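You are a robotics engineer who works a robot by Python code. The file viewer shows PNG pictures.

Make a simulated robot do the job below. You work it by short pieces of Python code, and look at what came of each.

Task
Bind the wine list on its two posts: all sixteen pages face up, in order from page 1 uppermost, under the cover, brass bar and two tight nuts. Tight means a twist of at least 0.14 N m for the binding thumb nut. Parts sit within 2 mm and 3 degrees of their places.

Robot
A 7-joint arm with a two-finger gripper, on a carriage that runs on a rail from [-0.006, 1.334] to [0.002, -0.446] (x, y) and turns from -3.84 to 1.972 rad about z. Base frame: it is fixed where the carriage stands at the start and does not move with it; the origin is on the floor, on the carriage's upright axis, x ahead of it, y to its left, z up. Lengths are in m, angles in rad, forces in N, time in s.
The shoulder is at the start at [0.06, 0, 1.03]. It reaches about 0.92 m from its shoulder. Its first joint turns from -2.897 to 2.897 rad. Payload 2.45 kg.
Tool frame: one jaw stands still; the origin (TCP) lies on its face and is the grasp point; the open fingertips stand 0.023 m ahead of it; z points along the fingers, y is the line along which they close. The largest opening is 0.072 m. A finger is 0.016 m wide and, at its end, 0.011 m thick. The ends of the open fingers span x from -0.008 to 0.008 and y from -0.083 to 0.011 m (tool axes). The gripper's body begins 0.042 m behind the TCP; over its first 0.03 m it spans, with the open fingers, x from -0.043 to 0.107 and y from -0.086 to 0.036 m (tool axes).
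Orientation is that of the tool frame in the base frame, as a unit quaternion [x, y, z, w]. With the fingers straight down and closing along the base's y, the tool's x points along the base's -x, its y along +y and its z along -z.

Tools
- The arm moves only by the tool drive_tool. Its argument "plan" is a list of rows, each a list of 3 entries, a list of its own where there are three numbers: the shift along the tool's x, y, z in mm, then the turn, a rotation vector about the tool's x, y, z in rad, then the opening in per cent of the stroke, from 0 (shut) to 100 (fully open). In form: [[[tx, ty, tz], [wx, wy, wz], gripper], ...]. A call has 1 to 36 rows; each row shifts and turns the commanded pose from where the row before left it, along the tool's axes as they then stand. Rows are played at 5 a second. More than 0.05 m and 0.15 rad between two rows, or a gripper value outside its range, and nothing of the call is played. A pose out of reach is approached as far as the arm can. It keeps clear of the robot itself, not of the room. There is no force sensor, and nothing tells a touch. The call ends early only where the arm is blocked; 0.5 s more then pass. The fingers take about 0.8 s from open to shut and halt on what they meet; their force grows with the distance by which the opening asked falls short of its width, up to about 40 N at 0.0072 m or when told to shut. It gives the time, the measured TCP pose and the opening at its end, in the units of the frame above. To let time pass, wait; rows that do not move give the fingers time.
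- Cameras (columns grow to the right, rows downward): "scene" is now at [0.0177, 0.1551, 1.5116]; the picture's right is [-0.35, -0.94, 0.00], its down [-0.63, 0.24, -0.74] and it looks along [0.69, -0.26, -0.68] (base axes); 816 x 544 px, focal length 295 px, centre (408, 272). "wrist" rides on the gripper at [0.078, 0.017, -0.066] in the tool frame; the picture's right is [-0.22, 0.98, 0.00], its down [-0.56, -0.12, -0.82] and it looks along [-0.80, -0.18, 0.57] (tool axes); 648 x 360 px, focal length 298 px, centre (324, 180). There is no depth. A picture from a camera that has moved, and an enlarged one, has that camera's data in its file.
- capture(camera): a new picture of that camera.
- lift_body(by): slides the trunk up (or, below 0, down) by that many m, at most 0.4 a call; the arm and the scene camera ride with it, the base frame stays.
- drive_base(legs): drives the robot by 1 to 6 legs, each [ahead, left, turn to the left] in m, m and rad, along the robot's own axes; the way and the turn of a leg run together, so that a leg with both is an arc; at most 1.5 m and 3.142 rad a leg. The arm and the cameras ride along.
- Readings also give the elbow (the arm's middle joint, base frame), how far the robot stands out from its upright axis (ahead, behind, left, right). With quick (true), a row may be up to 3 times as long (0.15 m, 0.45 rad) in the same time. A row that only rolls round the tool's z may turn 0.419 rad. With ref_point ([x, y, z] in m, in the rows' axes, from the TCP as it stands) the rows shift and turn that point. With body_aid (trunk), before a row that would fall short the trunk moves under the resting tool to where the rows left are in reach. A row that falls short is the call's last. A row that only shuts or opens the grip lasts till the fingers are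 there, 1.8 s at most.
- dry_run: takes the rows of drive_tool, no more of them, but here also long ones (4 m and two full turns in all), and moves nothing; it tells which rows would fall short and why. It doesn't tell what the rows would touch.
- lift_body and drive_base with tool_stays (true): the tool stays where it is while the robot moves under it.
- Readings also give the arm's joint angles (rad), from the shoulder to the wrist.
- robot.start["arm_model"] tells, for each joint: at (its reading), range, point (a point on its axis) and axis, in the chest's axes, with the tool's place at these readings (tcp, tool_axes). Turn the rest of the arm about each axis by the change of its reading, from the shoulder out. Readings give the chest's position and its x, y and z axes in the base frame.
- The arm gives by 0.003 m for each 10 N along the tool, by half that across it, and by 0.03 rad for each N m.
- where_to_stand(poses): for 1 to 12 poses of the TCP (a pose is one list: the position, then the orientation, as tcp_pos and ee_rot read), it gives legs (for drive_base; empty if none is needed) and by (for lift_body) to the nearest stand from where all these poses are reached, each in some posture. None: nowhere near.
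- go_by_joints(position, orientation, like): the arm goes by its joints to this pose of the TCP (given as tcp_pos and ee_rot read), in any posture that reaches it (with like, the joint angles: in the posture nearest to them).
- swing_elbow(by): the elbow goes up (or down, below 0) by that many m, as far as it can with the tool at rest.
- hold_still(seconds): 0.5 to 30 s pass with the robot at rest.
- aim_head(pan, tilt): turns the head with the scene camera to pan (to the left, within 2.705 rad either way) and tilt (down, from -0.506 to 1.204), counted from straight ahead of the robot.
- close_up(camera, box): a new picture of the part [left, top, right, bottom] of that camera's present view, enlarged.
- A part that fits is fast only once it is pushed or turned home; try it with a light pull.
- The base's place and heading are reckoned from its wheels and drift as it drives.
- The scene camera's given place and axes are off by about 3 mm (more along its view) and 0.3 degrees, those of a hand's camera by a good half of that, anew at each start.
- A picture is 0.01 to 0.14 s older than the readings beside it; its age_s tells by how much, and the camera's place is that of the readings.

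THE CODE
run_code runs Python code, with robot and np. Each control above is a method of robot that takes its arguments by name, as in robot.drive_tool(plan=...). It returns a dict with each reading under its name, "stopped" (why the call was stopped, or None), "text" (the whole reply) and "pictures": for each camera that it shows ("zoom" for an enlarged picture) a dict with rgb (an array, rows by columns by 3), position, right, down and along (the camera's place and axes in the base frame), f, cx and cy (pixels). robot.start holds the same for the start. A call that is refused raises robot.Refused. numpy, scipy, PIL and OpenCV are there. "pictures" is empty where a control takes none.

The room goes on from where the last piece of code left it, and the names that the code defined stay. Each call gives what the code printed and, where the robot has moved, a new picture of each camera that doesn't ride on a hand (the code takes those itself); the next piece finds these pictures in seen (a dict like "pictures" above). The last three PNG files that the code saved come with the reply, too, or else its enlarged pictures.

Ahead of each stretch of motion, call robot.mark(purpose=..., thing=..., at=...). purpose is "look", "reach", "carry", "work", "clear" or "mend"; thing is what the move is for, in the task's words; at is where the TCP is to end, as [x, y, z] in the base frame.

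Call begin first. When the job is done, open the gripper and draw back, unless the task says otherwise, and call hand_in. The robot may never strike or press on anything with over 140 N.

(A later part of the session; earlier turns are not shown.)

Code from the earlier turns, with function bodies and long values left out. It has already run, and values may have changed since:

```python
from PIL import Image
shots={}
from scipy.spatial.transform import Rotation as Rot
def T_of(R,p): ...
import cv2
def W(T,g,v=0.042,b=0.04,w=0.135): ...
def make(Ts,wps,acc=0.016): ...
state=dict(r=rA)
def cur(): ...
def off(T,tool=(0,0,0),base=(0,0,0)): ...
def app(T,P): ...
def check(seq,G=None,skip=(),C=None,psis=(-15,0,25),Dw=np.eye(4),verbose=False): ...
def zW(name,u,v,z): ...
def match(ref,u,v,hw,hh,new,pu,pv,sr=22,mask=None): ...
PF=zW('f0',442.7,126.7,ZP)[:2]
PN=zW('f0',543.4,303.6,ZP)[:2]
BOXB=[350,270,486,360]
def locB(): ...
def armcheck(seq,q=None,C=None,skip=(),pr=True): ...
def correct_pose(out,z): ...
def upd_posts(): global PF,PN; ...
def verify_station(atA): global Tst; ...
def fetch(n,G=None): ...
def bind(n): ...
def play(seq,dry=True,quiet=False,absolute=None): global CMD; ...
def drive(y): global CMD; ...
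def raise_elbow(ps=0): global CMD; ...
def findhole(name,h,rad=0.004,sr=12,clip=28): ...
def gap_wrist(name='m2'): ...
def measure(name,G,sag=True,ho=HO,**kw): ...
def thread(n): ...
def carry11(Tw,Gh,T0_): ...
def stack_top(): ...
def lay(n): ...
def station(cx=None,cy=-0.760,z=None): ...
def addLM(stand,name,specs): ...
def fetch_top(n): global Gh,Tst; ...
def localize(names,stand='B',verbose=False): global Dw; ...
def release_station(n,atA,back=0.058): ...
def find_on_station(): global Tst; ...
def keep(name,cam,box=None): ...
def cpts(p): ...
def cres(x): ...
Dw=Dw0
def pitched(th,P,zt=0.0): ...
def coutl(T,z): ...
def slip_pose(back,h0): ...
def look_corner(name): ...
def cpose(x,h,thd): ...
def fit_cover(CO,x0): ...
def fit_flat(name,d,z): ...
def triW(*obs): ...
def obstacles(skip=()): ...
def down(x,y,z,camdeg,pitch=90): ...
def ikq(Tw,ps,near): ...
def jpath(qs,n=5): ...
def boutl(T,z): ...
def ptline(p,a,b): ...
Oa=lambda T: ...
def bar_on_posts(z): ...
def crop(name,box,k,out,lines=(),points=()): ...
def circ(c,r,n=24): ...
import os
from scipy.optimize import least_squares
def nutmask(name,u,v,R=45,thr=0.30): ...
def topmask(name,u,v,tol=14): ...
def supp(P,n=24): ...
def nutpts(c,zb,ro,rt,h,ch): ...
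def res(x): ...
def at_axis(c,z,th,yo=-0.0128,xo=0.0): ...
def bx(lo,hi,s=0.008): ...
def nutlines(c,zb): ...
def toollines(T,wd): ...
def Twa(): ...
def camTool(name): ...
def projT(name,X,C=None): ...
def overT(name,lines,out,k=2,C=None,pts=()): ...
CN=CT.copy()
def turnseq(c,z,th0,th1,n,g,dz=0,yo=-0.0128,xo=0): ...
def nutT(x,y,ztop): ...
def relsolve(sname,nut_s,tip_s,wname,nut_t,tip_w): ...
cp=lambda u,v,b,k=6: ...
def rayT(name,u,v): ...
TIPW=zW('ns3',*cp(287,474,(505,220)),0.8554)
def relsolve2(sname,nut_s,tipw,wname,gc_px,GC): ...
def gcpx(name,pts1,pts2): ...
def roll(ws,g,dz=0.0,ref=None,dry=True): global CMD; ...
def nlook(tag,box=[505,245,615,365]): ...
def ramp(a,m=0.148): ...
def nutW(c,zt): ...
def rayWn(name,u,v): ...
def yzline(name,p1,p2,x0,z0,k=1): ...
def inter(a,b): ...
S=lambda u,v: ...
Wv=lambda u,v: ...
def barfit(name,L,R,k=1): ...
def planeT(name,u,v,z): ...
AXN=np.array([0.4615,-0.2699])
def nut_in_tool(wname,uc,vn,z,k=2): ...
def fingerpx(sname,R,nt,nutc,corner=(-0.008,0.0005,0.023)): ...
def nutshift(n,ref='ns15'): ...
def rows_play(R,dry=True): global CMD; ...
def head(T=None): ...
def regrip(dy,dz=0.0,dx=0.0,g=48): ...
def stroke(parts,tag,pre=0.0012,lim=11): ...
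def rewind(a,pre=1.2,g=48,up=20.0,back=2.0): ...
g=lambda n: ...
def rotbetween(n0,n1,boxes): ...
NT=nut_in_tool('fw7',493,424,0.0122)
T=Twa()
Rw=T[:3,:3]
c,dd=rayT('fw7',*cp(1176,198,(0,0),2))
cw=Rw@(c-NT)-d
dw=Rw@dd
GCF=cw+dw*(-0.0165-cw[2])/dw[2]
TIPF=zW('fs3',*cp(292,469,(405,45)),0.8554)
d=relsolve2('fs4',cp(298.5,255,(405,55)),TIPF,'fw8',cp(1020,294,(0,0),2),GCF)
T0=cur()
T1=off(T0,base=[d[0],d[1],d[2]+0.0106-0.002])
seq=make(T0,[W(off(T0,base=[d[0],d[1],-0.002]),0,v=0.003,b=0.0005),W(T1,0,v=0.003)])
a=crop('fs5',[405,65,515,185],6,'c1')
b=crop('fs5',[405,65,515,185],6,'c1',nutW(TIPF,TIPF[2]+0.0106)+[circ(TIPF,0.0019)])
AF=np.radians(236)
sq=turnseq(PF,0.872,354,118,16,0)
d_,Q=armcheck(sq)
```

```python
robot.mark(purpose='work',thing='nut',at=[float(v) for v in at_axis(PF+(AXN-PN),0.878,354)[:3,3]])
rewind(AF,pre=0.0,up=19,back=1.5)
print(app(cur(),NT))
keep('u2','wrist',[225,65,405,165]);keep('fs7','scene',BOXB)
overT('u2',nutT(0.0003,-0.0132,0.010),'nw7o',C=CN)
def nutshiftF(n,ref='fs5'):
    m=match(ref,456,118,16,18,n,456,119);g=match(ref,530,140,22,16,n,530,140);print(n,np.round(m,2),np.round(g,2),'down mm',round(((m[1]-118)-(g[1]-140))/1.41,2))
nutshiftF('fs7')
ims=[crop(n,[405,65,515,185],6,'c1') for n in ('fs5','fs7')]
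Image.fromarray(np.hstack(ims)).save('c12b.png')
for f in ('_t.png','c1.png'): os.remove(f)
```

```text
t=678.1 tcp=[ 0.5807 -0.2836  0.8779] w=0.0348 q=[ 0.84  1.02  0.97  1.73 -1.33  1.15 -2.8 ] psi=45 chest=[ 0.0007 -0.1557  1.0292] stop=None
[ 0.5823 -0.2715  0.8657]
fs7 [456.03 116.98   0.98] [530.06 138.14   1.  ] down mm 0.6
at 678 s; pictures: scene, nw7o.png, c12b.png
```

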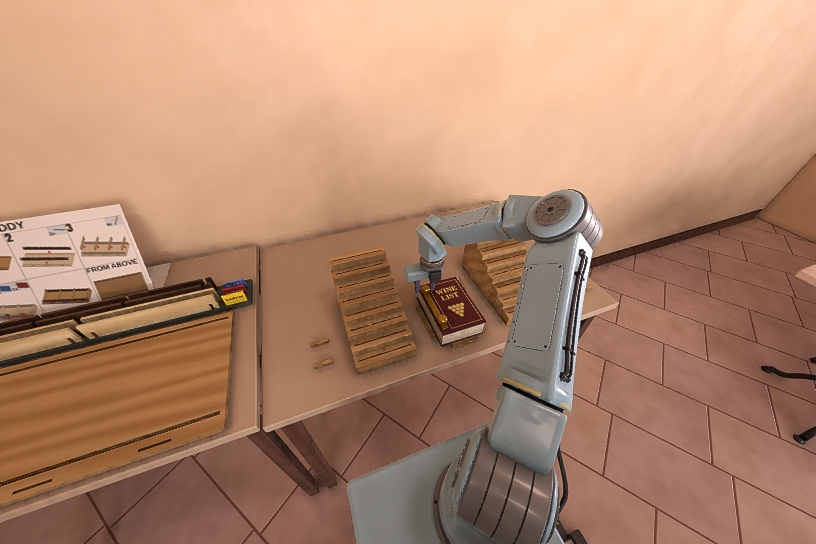

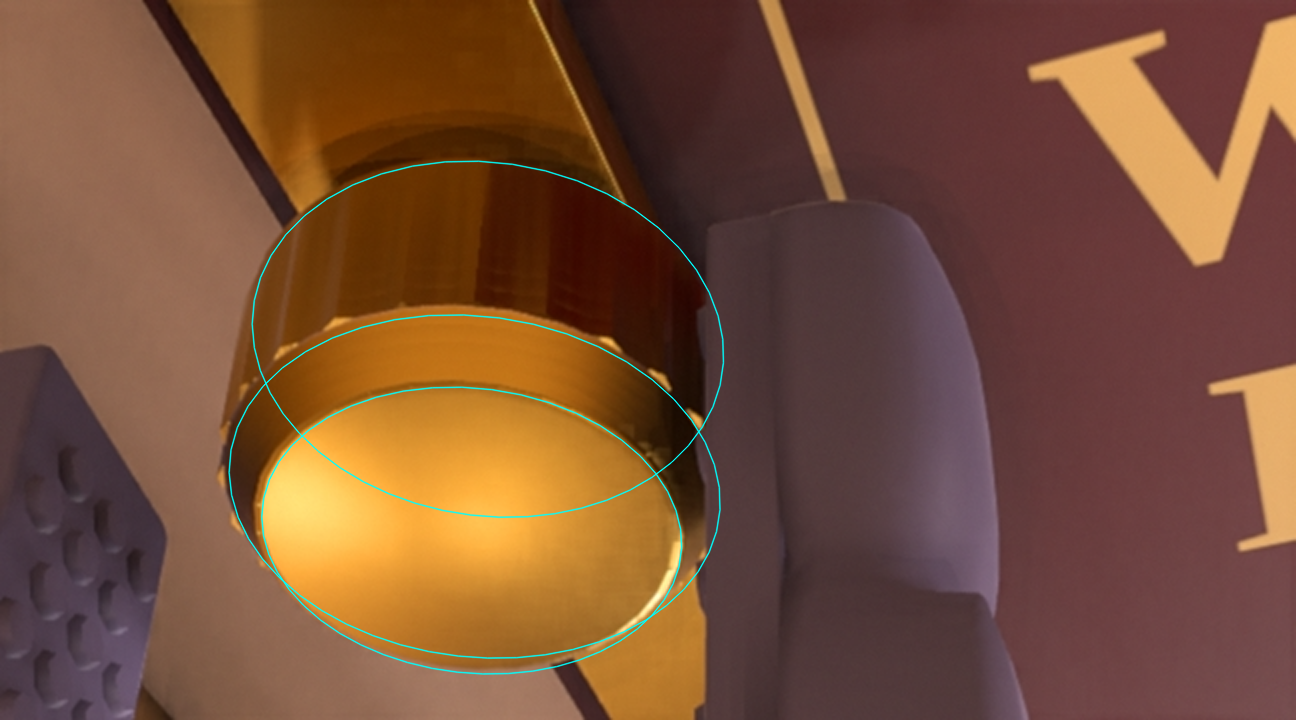

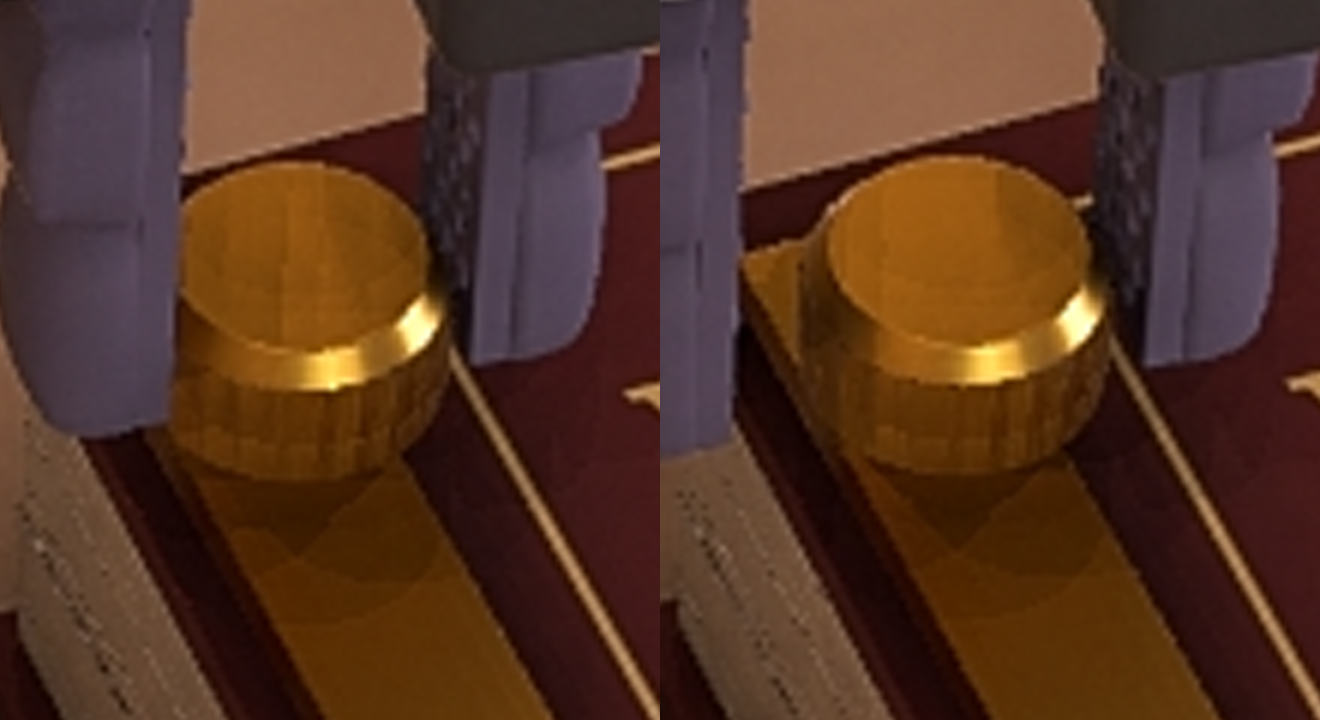

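```python
NT=np.array([0.0003,-0.0123,0.0103]);kF=1
def wristoff(name):
    a=shots['u0']['rgb'][140:300,140:335].astype(np.float32);b=shots[name]['rgb'].astype(np.float32)
    m=cv2.matchTemplate(b,a,cv2.TM_CCOEFF_NORMED);_,sc,_,p=cv2.minMaxLoc(m);return p[0]-140,p[1]-140,round(sc,2)
print(wristoff('u2'))
def strokeF(dy=0.0):
    global kF
    kF+=1
    R=[[[0,0,0],[0,0,0],0]]
    if abs(dy)>0.5: R=[[[0,float(dy),0],[0,0,0],48]]+R
    rows_play(R,dry=False);keep(f'g{kF}a','wrist',[225,65,405,165]);print('grip off',wristoff(f'g{kF}a'))
    roll(ramp(AF),0,dz=0.00066)
    keep(f'g{kF}b','wrist',[225,65,405,165]);keep(f'g{kF}f','wrist')
def backF(back=2.3):
    rewind(AF,pre=0.0,up=19,back=back);keep(f'g{kF}c','wrist',[225,65,405,165]);keep(f'g{kF}s','scene',BOXB);nutshiftF(f'g{kF}s');o=wristoff(f'g{kF}c');print('open off',o,app(cur(),NT));return o
strokeF(-1.0);o=backF()
assert abs(o[0])<20 and 0<o[1]<35 and o[2]>0.6
strokeF(o[0]/9.75);o=backF()
Image.fromarray(np.vstack([np.hstack([shots[f'g{k}{s}']['rgb'] for s in 'ab']) for k in (2,3)])).save('a2.png')
```

```text
(-27, 10, 0.71)
t=679.0 tcp=[ 0.5808 -0.2823  0.8792] w=0.0249 q=[ 0.84  1.02  0.97  1.73 -1.33  1.15 -2.8 ] psi=45 chest=[ 0.0006 -0.1557  1.0292] stop=None
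grip off (-2, 13, 0.98)
t=685.6 tcp=[ 0.5931 -0.2649  0.8781] w=0.0249 q=[ 0.48  0.82  0.42  1.7  -0.67  0.84  1.02] psi=17 chest=[ 0.0003 -0.1557  1.0295] stop=None
heading 118.25 lag mrad 7.6 axis pt [ 0.5821 -0.2704  0.8678] tilt [0.0014 0.0062]
t=691.6 tcp=[ 0.5805 -0.2835  0.8785] w=0.035 q=[ 0.85  1.03  0.99  1.73 -1.35  1.17 -2.8 ] psi=46 chest=[ 0.0001 -0.1557  1.0291] stop=None
g2s [456.03 117.35   0.96] [530.08 137.86   1.  ] down mm 1.06
open off (-24, -5, 0.73) [ 0.5821 -0.2713  0.8682]
Traceback (most recent call last):
  File "code165", line 17, in <module>
    assert abs(o[0])<20 and 0<o[1]<35 and o[2]>0.6
           ^^^^^^^^^^^^^^^^^^^^^^^^^^^^^^^^^^^^^^^
AssertionError
at 692 s; pictures: scene, 1038_zoom.png, 1042_zoom.png, 1043_zoom.png
```

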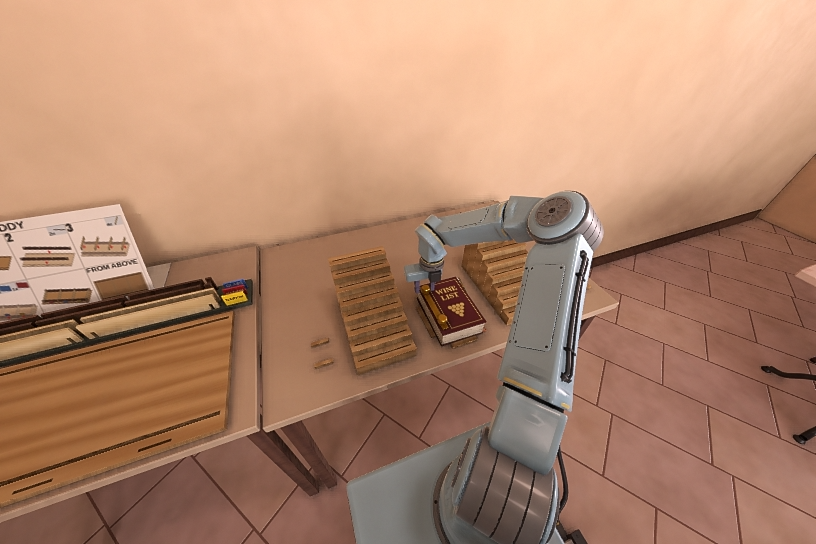

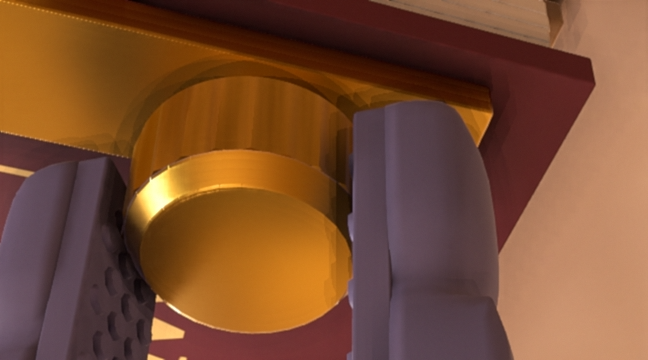

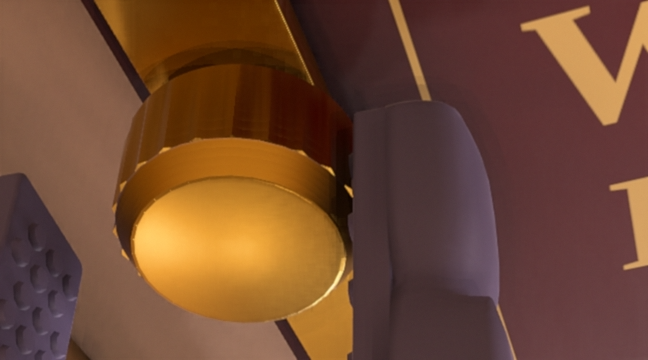

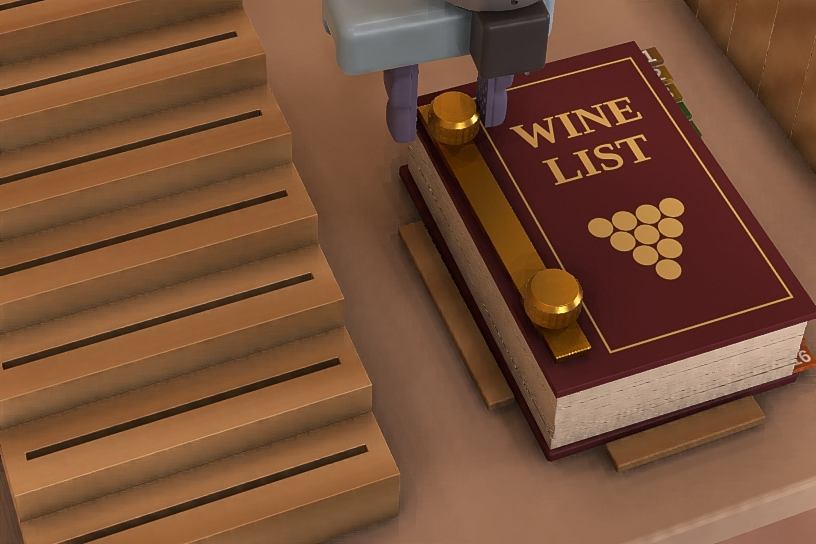

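```python
def strokeF(dy=0.0,dz=0.0,a=None):
    global kF
    kF+=1
    R=[[[0,0,0],[0,0,0],0]]
    if abs(dy)>0.5 or abs(dz)>0.7: R=[[[0,float(dy),float(dz)],[0,0,0],48]]+R
    rows_play(R,dry=False);keep(f'g{kF}a','wrist',[225,65,405,165]);print('grip off',wristoff(f'g{kF}a'))
    a=AF if a is None else a
    roll(ramp(a),0,dz=0.0002*a)
    keep(f'g{kF}b','wrist',[225,65,405,165]);keep(f'g{kF}f','wrist')
def backF(back=2.6,pre=-0.8):
    rewind(AF,pre=pre,up=19,back=back);keep(f'g{kF}c','wrist',[225,65,405,165]);keep(f'g{kF}s','scene',BOXB);nutshiftF(f'g{kF}s');o=wristoff(f'g{kF}c');print('open off',o,app(cur(),NT));return o
robot.mark(purpose='work',thing='nut',at=[float(v) for v in at_axis(PF+(AXN-PN),0.876,354)[:3,3]])
strokeF(-0.8,1.5);o=backF()
assert -40<o[0]<5 and -8<o[1]<35 and o[2]>0.6
strokeF(min(0,(o[0]+16)/9.75),(13-o[1])/10);o=backF()
Image.fromarray(np.vstack([np.hstack([shots[f'g{k}{s}']['rgb'] for s in 'ab']) for k in (3,4)])).save('a2.png')
Image.fromarray(shots['g4c']['rgb']).save('a1.png')
```

```text
t=692.4 tcp=[ 0.5814 -0.2814  0.8781] w=0.0243 q=[ 0.85  1.03  0.99  1.73 -1.35  1.17 -2.8 ] psi=46 chest=[-0.0001 -0.1558  1.0291] stop=None
grip off (0, 7, 0.97)
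t=698.7 tcp=[ 0.5936 -0.2639  0.8763] w=0.0243 q=[ 0.51  0.84  0.46  1.69 -0.74  0.86  1.08] psi=19 chest=[ 0.0009 -0.1555  1.0315] stop=None
heading 117.64 lag mrad -7.0 axis pt [ 0.5826 -0.2693  0.866 ] tilt [-0.0007  0.0027]
t=703.9 tcp=[ 0.5799 -0.2833  0.8753] w=0.0339 q=[ 0.85  1.04  1.    1.73 -1.37  1.17 -2.79] psi=47 chest=[ 0.001  -0.1554  1.0316] stop=None
g3s [455.18 119.84   0.96] [529.21 139.14   0.99] down mm 1.91
open off (-27, 9, 0.73) [ 0.5815 -0.2711  0.865 ]
t=704.8 tcp=[ 0.5792 -0.2819  0.8755] w=0.0242 q=[ 0.85  1.04  1.    1.73 -1.36  1.17 -2.79] psi=47 chest=[ 0.0009 -0.1555  1.0316] stop=None
grip off (1, 14, 0.97)
t=710.9 tcp=[ 0.5927 -0.2655  0.8739] w=0.0242 q=[ 0.53  0.85  0.5   1.7  -0.79  0.87  1.1 ] psi=21 chest=[ 0.0009 -0.1555  1.0315] stop=None
heading 118.25 lag mrad 1.6 axis pt [ 0.5817 -0.2711  0.8636] tilt [ 0.0007 -0.0027]
t=716.0 tcp=[ 0.5804 -0.2824  0.8738] w=0.0348 q=[ 0.85  1.05  1.    1.73 -1.38  1.18 -2.79] psi=47 chest=[ 0.0018 -0.1563  1.0289] stop=None
g4s [453.41 119.92   0.96] [527.72 138.38   0.99] down mm 2.51
open off (-24, 16, 0.72) [ 0.582  -0.2702  0.8635]
at 716 s; pictures: scene, a2.png, a1.png
```

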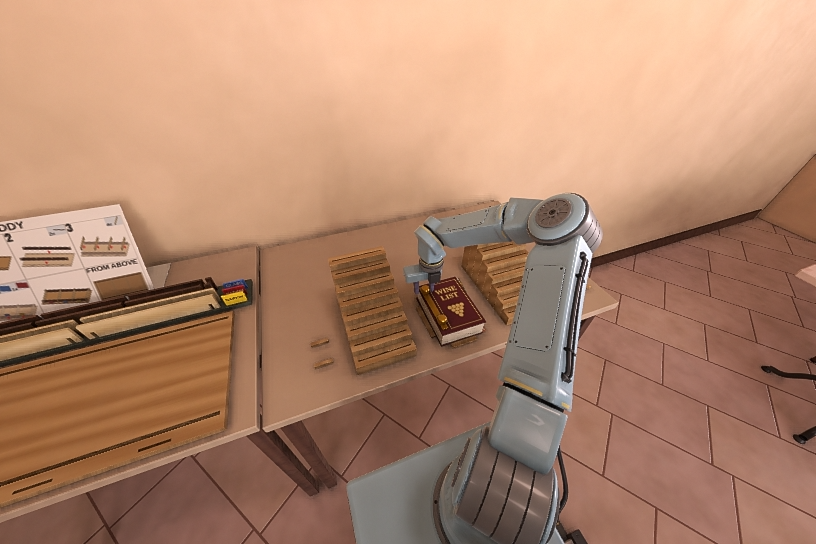

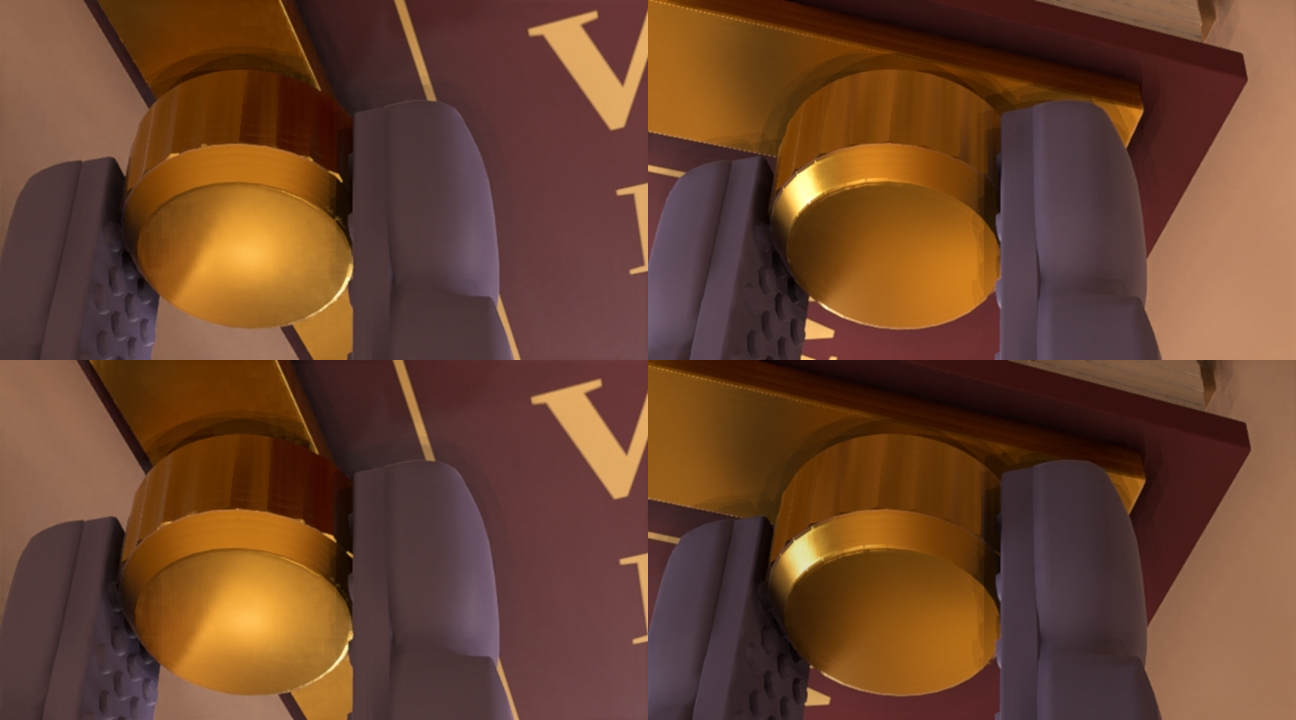

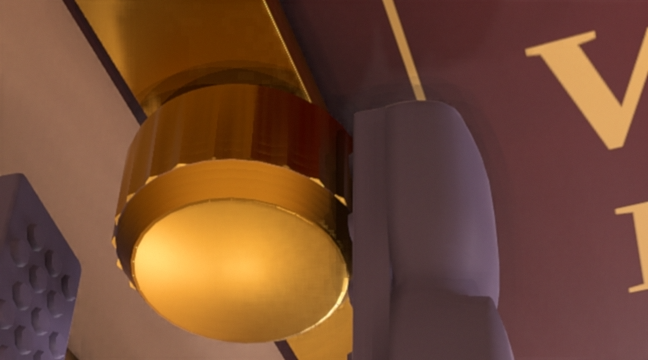

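```python
robot.mark(purpose='work',thing='nut',at=[float(v) for v in at_axis(PF+(AXN-PN),0.874,354)[:3,3]])
strokeF(-0.8,0)
rows_play([[[0,0,0],[0,0,0],48]],dry=False)
keep('g5o','wrist');keep('g5oz','wrist',[225,65,405,165])
Image.fromarray(np.vstack([shots['g5f']['rgb'],shots['g5o']['rgb']])).resize((972,1080),Image.BICUBIC).save('a2.png')
Image.fromarray(np.vstack([np.hstack([shots[f'g5{s}']['rgb'] for s in 'ab']),np.hstack([shots['g4b']['rgb'],shots['g5oz']['rgb']])])).save('a1.png')
```

```text
t=716.9 tcp=[ 0.5806 -0.2819  0.874 ] w=0.0244 q=[ 0.86  1.05  1.01  1.73 -1.37  1.18 -2.79] psi=47 chest=[ 0.0018 -0.1563  1.0288] stop=None
grip off (-2, 21, 0.98)
t=723.0 tcp=[ 0.5932 -0.2616  0.8742] w=0.0248 q=[ 0.57  0.87  0.56  1.7  -0.87  0.9   1.14] psi=24 chest=[ 0.0018 -0.1562  1.0288] stop=None
heading 118.51 lag mrad 10.1 axis pt [ 0.5822 -0.2672  0.8639] tilt [-0.002  -0.0034]
t=723.6 tcp=[ 0.5947 -0.2614  0.8753] w=0.035 q=[ 0.56  0.87  0.56  1.69 -0.86  0.9   1.14] psi=24 chest=[ 0.0018 -0.1561  1.029 ] stop=None
at 724 s; pictures: scene, a2.png, a1.png
```

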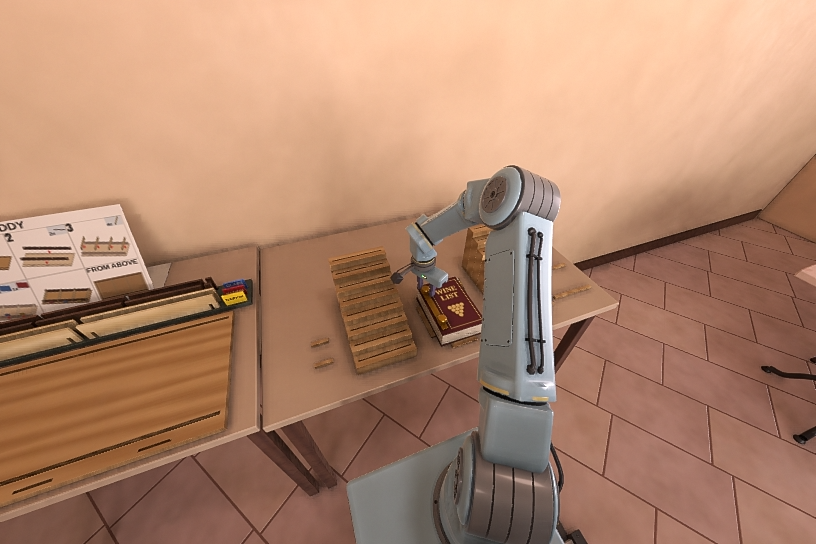

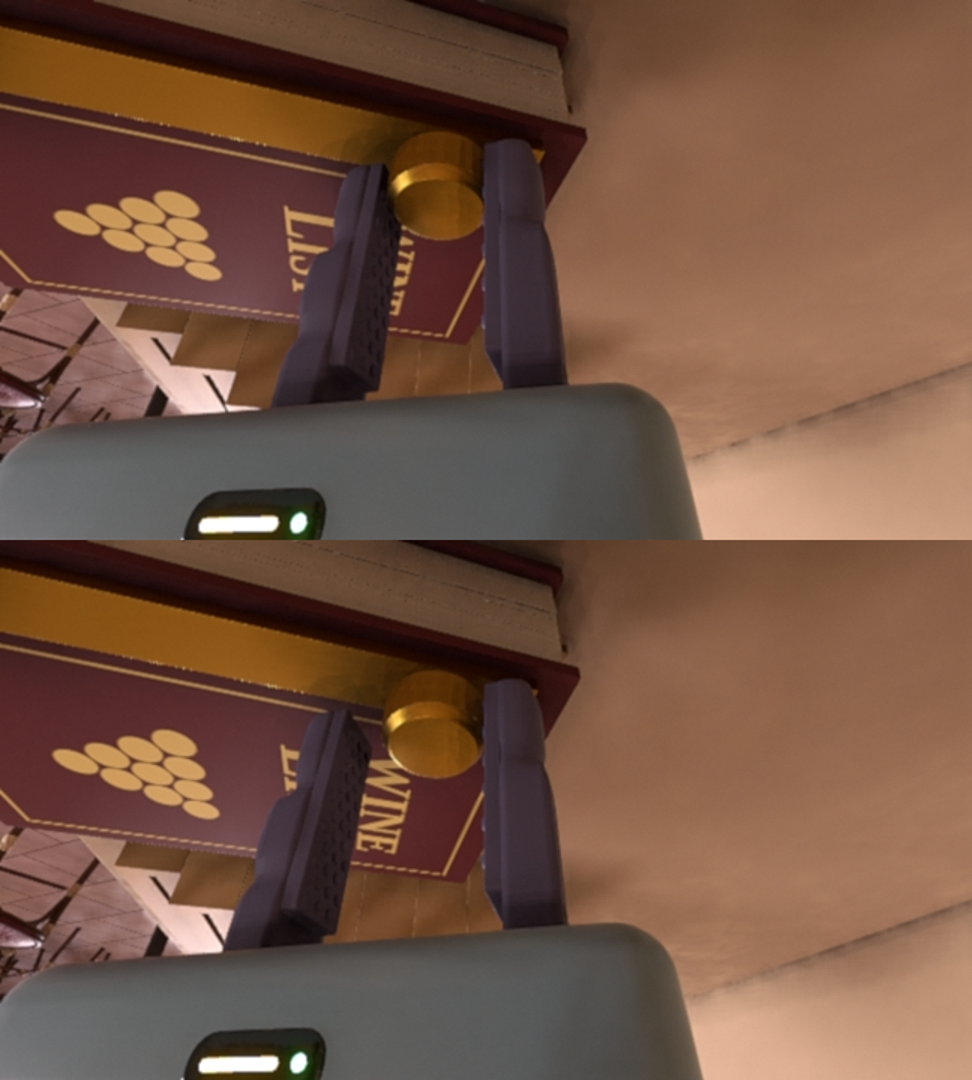

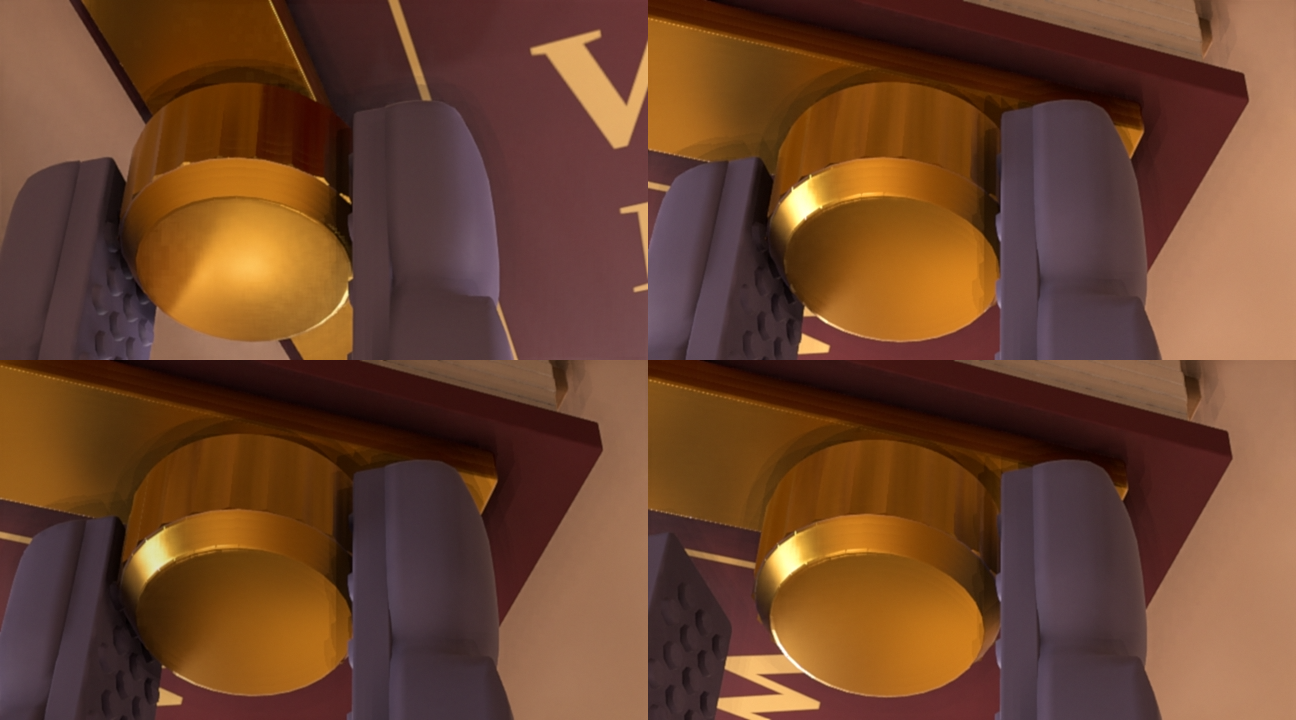

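```python
def spring(n0,n1,near,far,ztcp=0.8735,draw=None):
    a=cv2.cvtColor(shots[n0]['rgb'],cv2.COLOR_RGB2GRAY);b=cv2.cvtColor(shots[n1]['rgb'],cv2.COLOR_RGB2GRAY);s=shots[n0]
    X=[];Q=[];P=[]
    for boxes,zz in ((near,ztcp-0.839),(far,None)):
        m=np.zeros_like(a)
        for x0,y0,x1,y1 in boxes: m[y0:y1,x0:x1]=255
        p=cv2.goodFeaturesToTrack(a,80,0.03,5,mask=m);q,st,er=cv2.calcOpticalFlowPyrLK(a,b,p,None,winSize=(13,13),maxLevel=2)
        p=p[st[:,0]==1,0];q=q[st[:,0]==1,0]
        D=np.c_[(p[:,0]-s['cx'])/s['f'],(p[:,1]-s['cy'])/s['f'],np.ones(len(p))]@CN[:3,:3].T
        t=(zz-CN[2,3])/D[:,2] if zz is not None else np.minimum(2.5,0.94/np.maximum(D[:,2],1e-3))
        X.append(CN[:3,3]+D*t[:,None]);Q.append(q);P.append(p)
    n=len(X[0]);X=np.concatenate(X);Q=np.concatenate(Q)
    f=lambda x:(projT(n1,app(np.linalg.inv(T_of(Rot.from_rotvec(x[3:]).as_matrix(),x[:3])),X),CN)-Q).ravel()
    sol=least_squares(f,np.zeros(6),x_scale=0.001,loss='cauchy',f_scale=0.15)
    print(n0,n,len(X)-n,'shift mm',(sol.x[:3]*1000).round(2),'turn mrad',(sol.x[3:]*1000).round(2),'res',np.median(np.abs(sol.fun)).round(2));return sol.x
spring('g5f','g5o',[(25,115,160,195),(5,160,40,195)],[(0,200,55,280),(55,240,100,275)])
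spring('t1f','t2f',[(415,3,500,50),(590,50,620,75)],[(470,190,648,360),(90,200,170,250)],0.872)
for a_,b_ in (('g2f','g3f'),('g3f','g4f'),('g4f','g5f')): spring(a_,b_,[(25,115,160,195),(5,160,40,195)],[(0,200,55,280),(55,240,100,275)])
```

```text
g5f 30 24 shift mm [ 0.18  1.65 -1.04] turn mrad [ 0.04  0.47 -0.02] res 0.05
t1f 20 78 shift mm [-0.16  1.21 -0.03] turn mrad [1.4  0.31 5.26] res 0.08
g2f 37 24 shift mm [-2.02 -2.04  2.3 ] turn mrad [ 4.5  -1.65  7.72] res 0.24
g3f 34 20 shift mm [ 0.05 -0.19  1.92] turn mrad [  0.95  -3.62 -11.83] res 0.09
g4f 34 20 shift mm [1.24 0.72 0.32] turn mrad [-1.54 -0.78 -0.57] res 0.1
at 724 s; pictures: none, as the robot has not moved
```

```python
def rewind(a,pre=1.2,g=48,up=20.0,back=2.0,opened=False):
    n=int(np.ceil((a-0.4)/0.40));ws=[0.2]+[(a-0.4)/n]*n+[0.2]
    c=np.array([NT[0],NT[1]-0.0025]);Rm=np.array([[np.cos(a),-np.sin(a)],[np.sin(a),np.cos(a)]]);sh=(Rm@c-c)*1000
    R=([] if opened else [[[0,0,0],[0,0,0],g]])+[[[0,1.2 if opened else 2.5,-3],[0,0,0],g],[[0,0,-(up-3)*0.55],[0,0,0],g],[[0,0,-(up-3)*0.45],[0,0,0],g]]
    R+=[[[0,0,0],[0,0,-w],g] for w in ws]
    if np.linalg.norm(sh)>1: R+=[[[float(sh[0]/2),float(sh[1]/2),0],[0,0,0],g]]*2+[[[0,0,0],[0,0,0],g]]
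    dn=up-pre
    R+=[[[0,0,dn*0.35],[0,0,0],g],[[0,0,dn*0.45],[0,0,0],g],[[0,-back*0.4,dn*0.2],[0,0,0],g],[[0,-back*0.6,0],[0,0,0],g]]
    return rows_play(R)
rewind(AF,pre=-1.0,up=19,back=2.3,opened=True)
keep('g5c','wrist',[225,65,405,165]);locB();keep('g5s','scene',BOXB);nutshiftF('g5s');print(wristoff('g5c'),app(cur(),NT));nutshift('g5s')
overT('g5c',nutT(*NT),'nw7o',C=CN)
a=crop('g5s',[405,70,515,180],6,'c1',nutW(TIPF,TIPF[2]+0.007));b=crop('g5s',[505,255,615,365],6,'c1',nutW(TIPW,TIPW[2]+0.007))
Image.fromarray(np.hstack([a,b])).save('c12b.png')
for f in ('_t.png','c1.png'): os.remove(f)
```

```text
t=728.2 tcp=[ 0.5795 -0.2812  0.8747] w=0.035 q=[ 0.87  1.06  1.03  1.74 -1.4   1.19 -2.78] psi=49 chest=[ 0.0009 -0.1553  1.0308] stop=None
loc n=11 D=[-1.06 -0.36 -0.09  0.15] maxres=1.01
g5s [452.69 122.31   0.95] [526.8  140.02   1.  ] down mm 3.04
(-28, 4, 0.73) [ 0.5811 -0.269   0.8645]
g5s [553.38 303.36   0.94] [608.87 350.52   0.95] down mm 3.53
at 728 s; pictures: scene, nw7o.png, c12b.png
```

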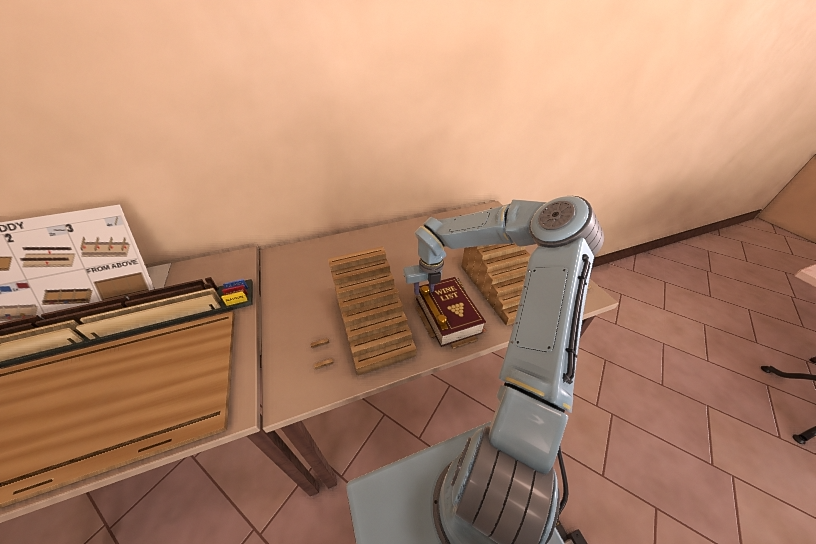

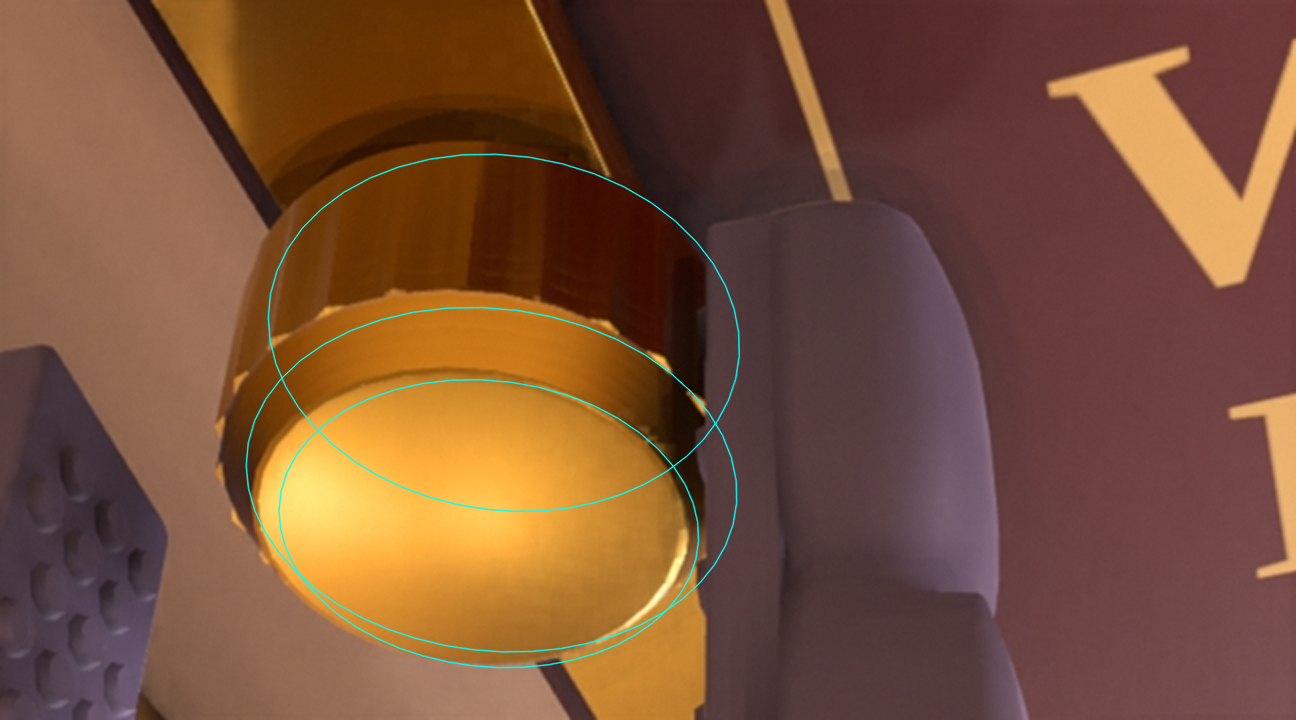

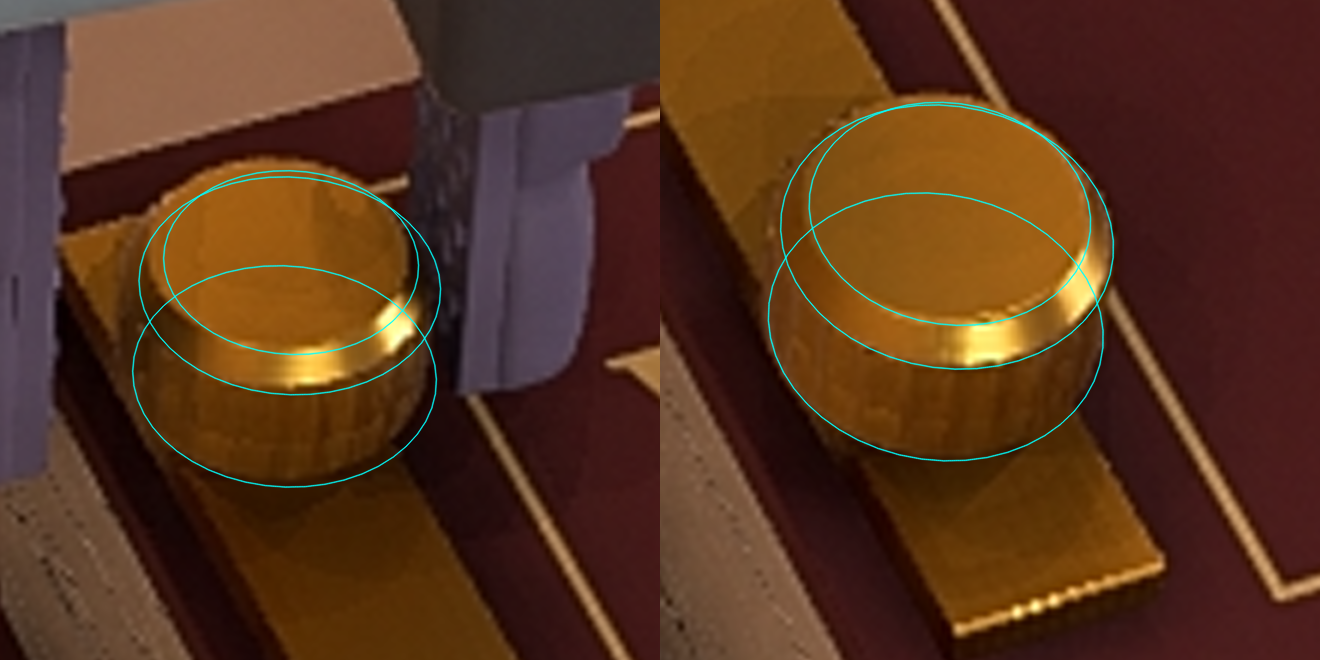

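```python
robot.mark(purpose='work',thing='nut',at=[float(v) for v in at_axis(PF+(AXN-PN),0.873,118)[:3,3]])
strokeF(-1.1,0.8,a=AF-0.13)
keep('v0','wrist',[250,75,358,135]);keep('v0f','wrist')
roll([0.06,0.07],0)
keep('v1','wrist',[250,75,358,135]);keep('v1f','wrist');keep('v1z','wrist',[225,65,405,165]);keep('v1s','scene',BOXB)
g=lambda n:np.clip((shots[n]['rgb']/255.)**0.7*255,0,255).astype(np.uint8)
Image.fromarray(np.vstack([g('v0'),g('v1')])).resize((972,1080),Image.BICUBIC).save('a2.png')
Image.fromarray(np.vstack([np.hstack([shots['g6a']['rgb'],shots['g6b']['rgb']]),np.hstack([shots['g5b']['rgb'],shots['v1z']['rgb']])])).save('a1.png')
```

```text
t=729.1 tcp=[ 0.5791 -0.2803  0.8739] w=0.0251 q=[ 0.87  1.06  1.03  1.74 -1.41  1.19 -2.78] psi=49 chest=[ 0.001  -0.1553  1.0307] stop=None
grip off (-4, 12, 0.95)
t=735.2 tcp=[ 0.5926 -0.2633  0.8739] w=0.0251 q=[ 0.62  0.9   0.66  1.7  -0.98  0.93  1.09] psi=29 chest=[ 0.0011 -0.1541  1.0303] stop=None
heading 125.74 lag mrad 0.4 axis pt [ 0.5825 -0.2703  0.8636] tilt [ 0.0053 -0.0027]
t=736.1 tcp=[ 0.5936 -0.2637  0.8724] w=0.0251 q=[ 0.61  0.89  0.63  1.7  -0.95  0.92  1.2 ] psi=27 chest=[ 0.0011 -0.1541  1.0303] stop=None
heading 118.15 lag mrad -2.5 axis pt [ 0.5826 -0.2693  0.8621] tilt [ 0.0034 -0.0021]
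at 736 s; pictures: scene, a2.png, a1.png
```

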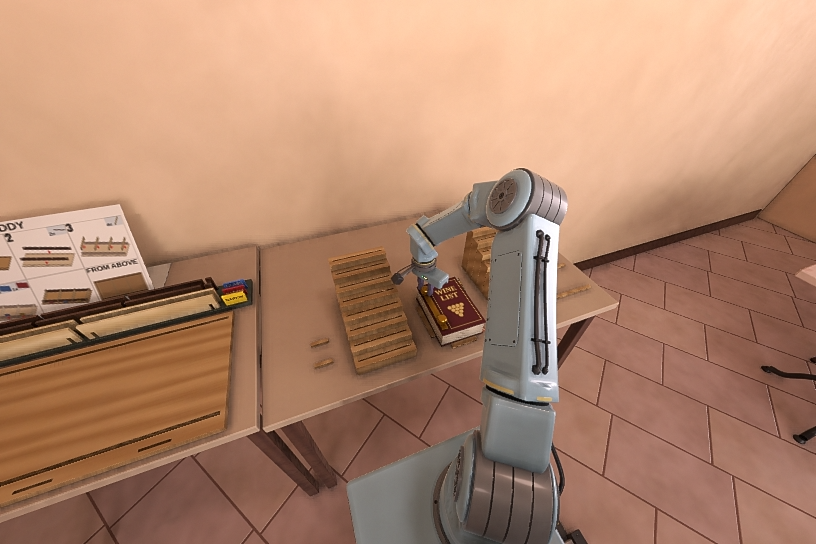

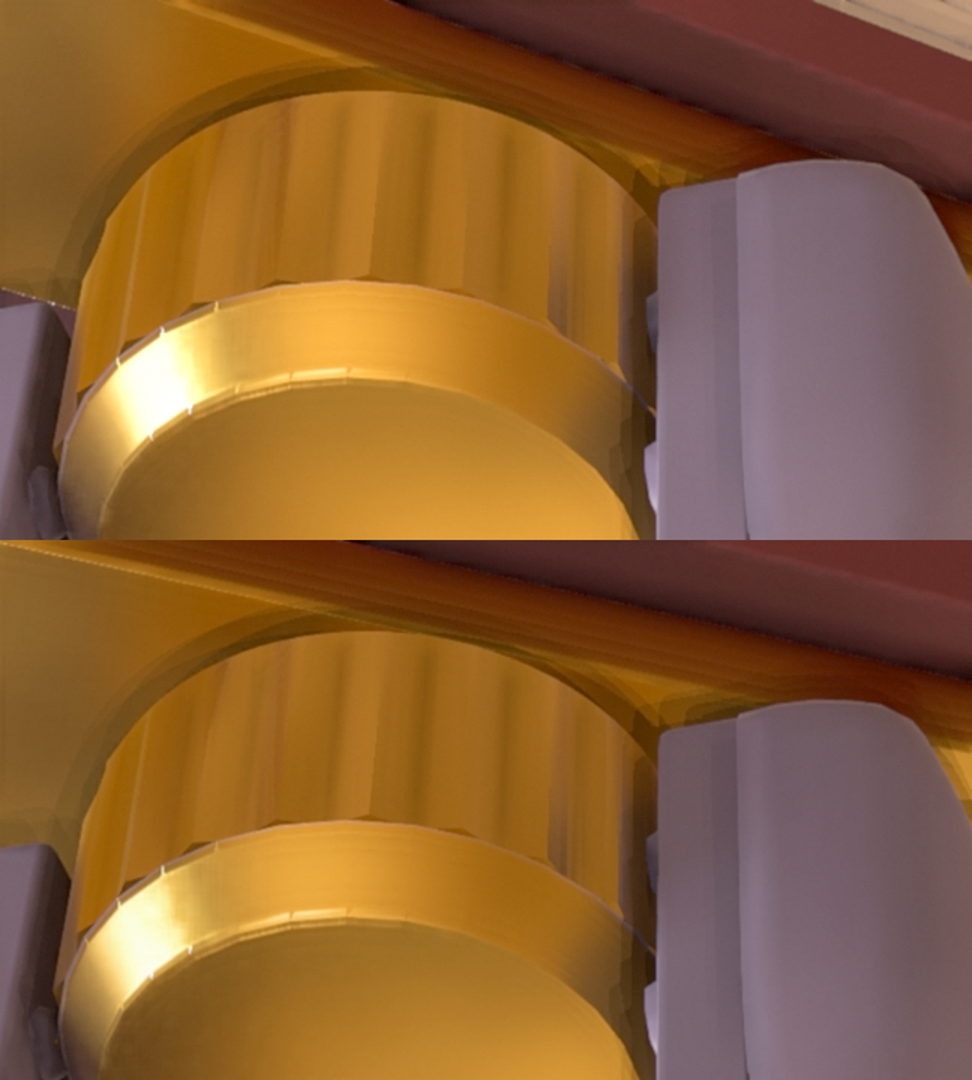

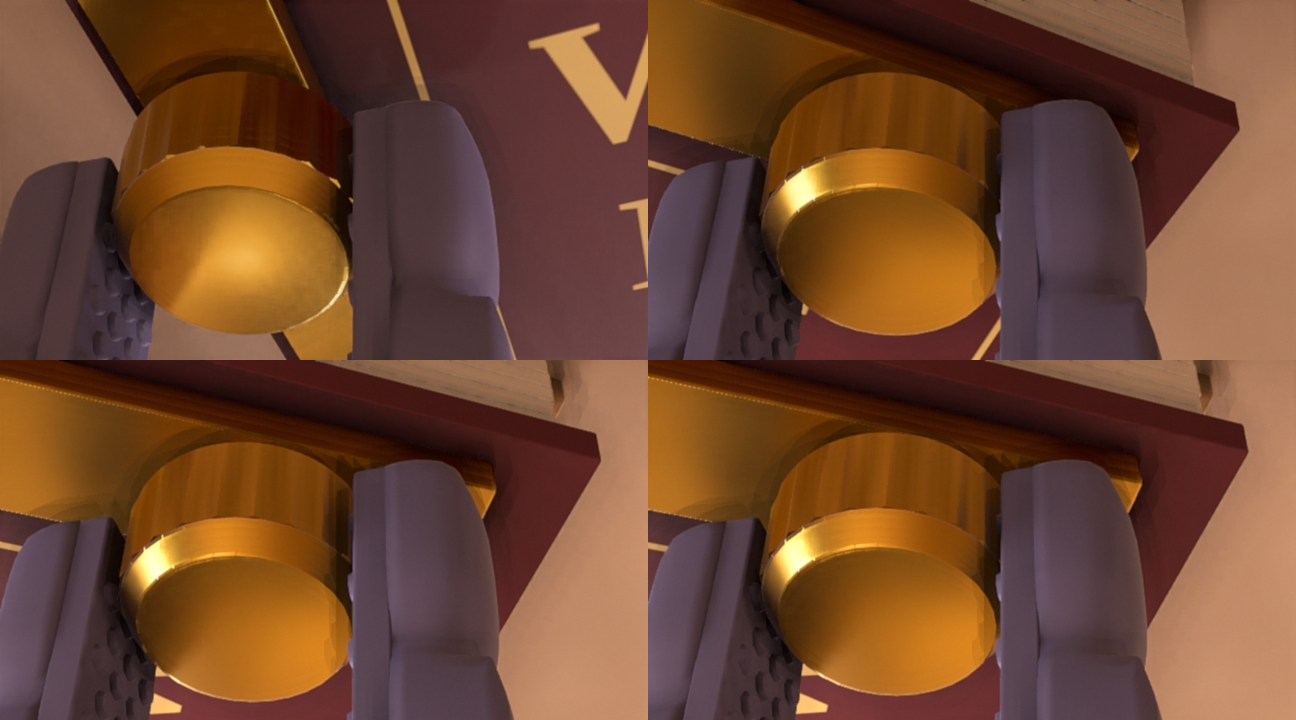

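```python
rows_play([[[0,0,0],[0,0,0],48]],dry=False)
keep('v2f','wrist');spring('v1f','v2f',[(25,115,160,195),(5,160,40,195)],[(0,200,55,280),(55,240,100,275)])
rewind(AF,pre=-1.0,up=19,back=2.6,opened=True)
keep('g6c','wrist',[225,65,405,165]);keep('g6s','scene',BOXB);nutshiftF('g6s');print(wristoff('g6c'),app(cur(),NT))
overT('g6c',nutT(*NT),'nw7o',C=CN)
```

```text
t=736.8 tcp=[ 0.5928 -0.2615  0.8731] w=0.0347 q=[ 0.61  0.89  0.63  1.7  -0.94  0.92  1.2 ] psi=27 chest=[ 0.0012 -0.1538  1.0303] stop=None
v1f 29 23 shift mm [ 2.04  0.6  -0.08] turn mrad [2.55 3.64 0.92] res 0.06
t=741.4 tcp=[ 0.5783 -0.2797  0.8721] w=0.0347 q=[ 0.87  1.07  1.04  1.74 -1.43  1.2  -2.77] psi=49 chest=[ 0.0005 -0.1559  1.0296] stop=None
g6s [452.16 123.76   0.96] [526.54 140.38   0.98] down mm 3.82
(-33, 8, 0.71) [ 0.5799 -0.2675  0.8618]
at 741 s; pictures: scene, nw7o.png
```

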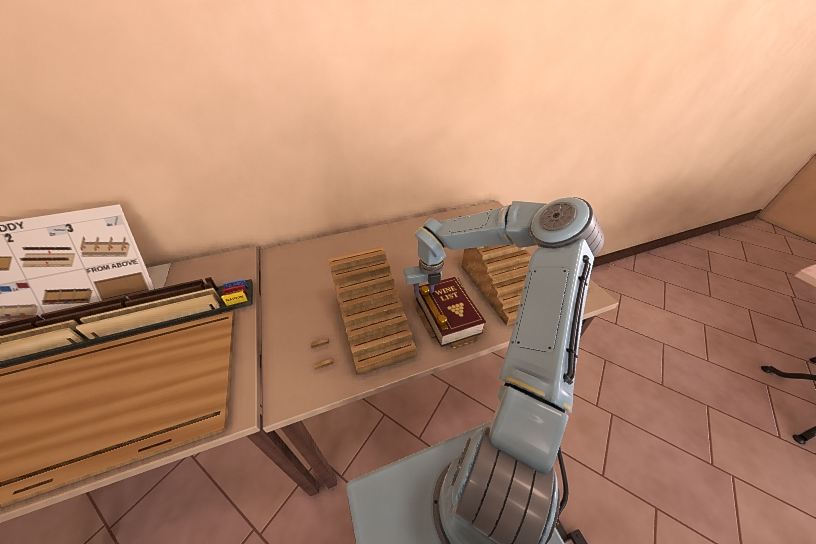

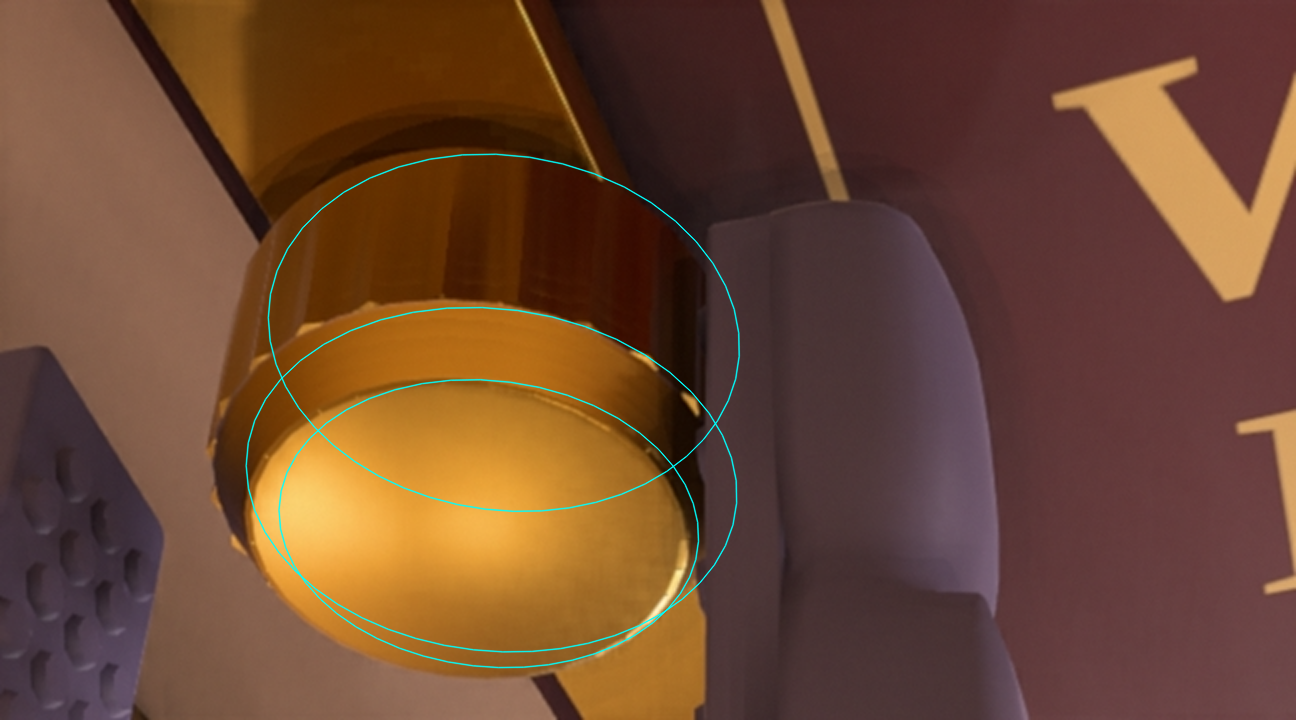

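```python
ims=[crop(n,[405,70,515,180],6,'c1') for n in ('fs5','g6s')]
Image.fromarray(np.hstack(ims)).save('c12b.png')
for f in ('_t.png','c1.png'): os.remove(f)
mf=match('fs5',493,115,12,14,'g6s',490,121);mn=match('fs5',456,118,16,18,'g6s',452,124);print(mf,mn)
R0=Twa()[:3,:3];nt5=np.array([0.0003,-0.0122,0.0122]);nc=zW('g6s',mn[0],mn[1],0.862)
rel=np.array([mf[0]-493-(mn[0]-456),mf[1]-115-(mn[1]-118)]);print('finger moved rel. nut (px)',rel)
for z in (0.009,0.010,0.011,0.012):
    nt=nut_in_tool('g6c',466,381,z);print(nt,(fingerpx('g6s',R0,nt,nc)-fingerpx('g6s',R0,nt5,nc)-rel).round(2))
```

```text
(np.float64(490.8041221052408), np.float64(129.6261127591133), 0.9148766398429871) (np.float64(452.15799313783646), np.float64(123.7623030692339), 0.9573447108268738)
finger moved rel. nut (px) [1.6461 8.8638]
[ 0.0016 -0.013   0.009 ] [ 0.28 -3.08]
[ 0.0007 -0.0133  0.01  ] [ 0.52 -5.78]
[-0.0002 -0.0137  0.011 ] [ 0.77 -8.49]
[-0.0011 -0.0141  0.012 ] [  1.01 -11.19]
at 741 s; pictures: c12b.png
```

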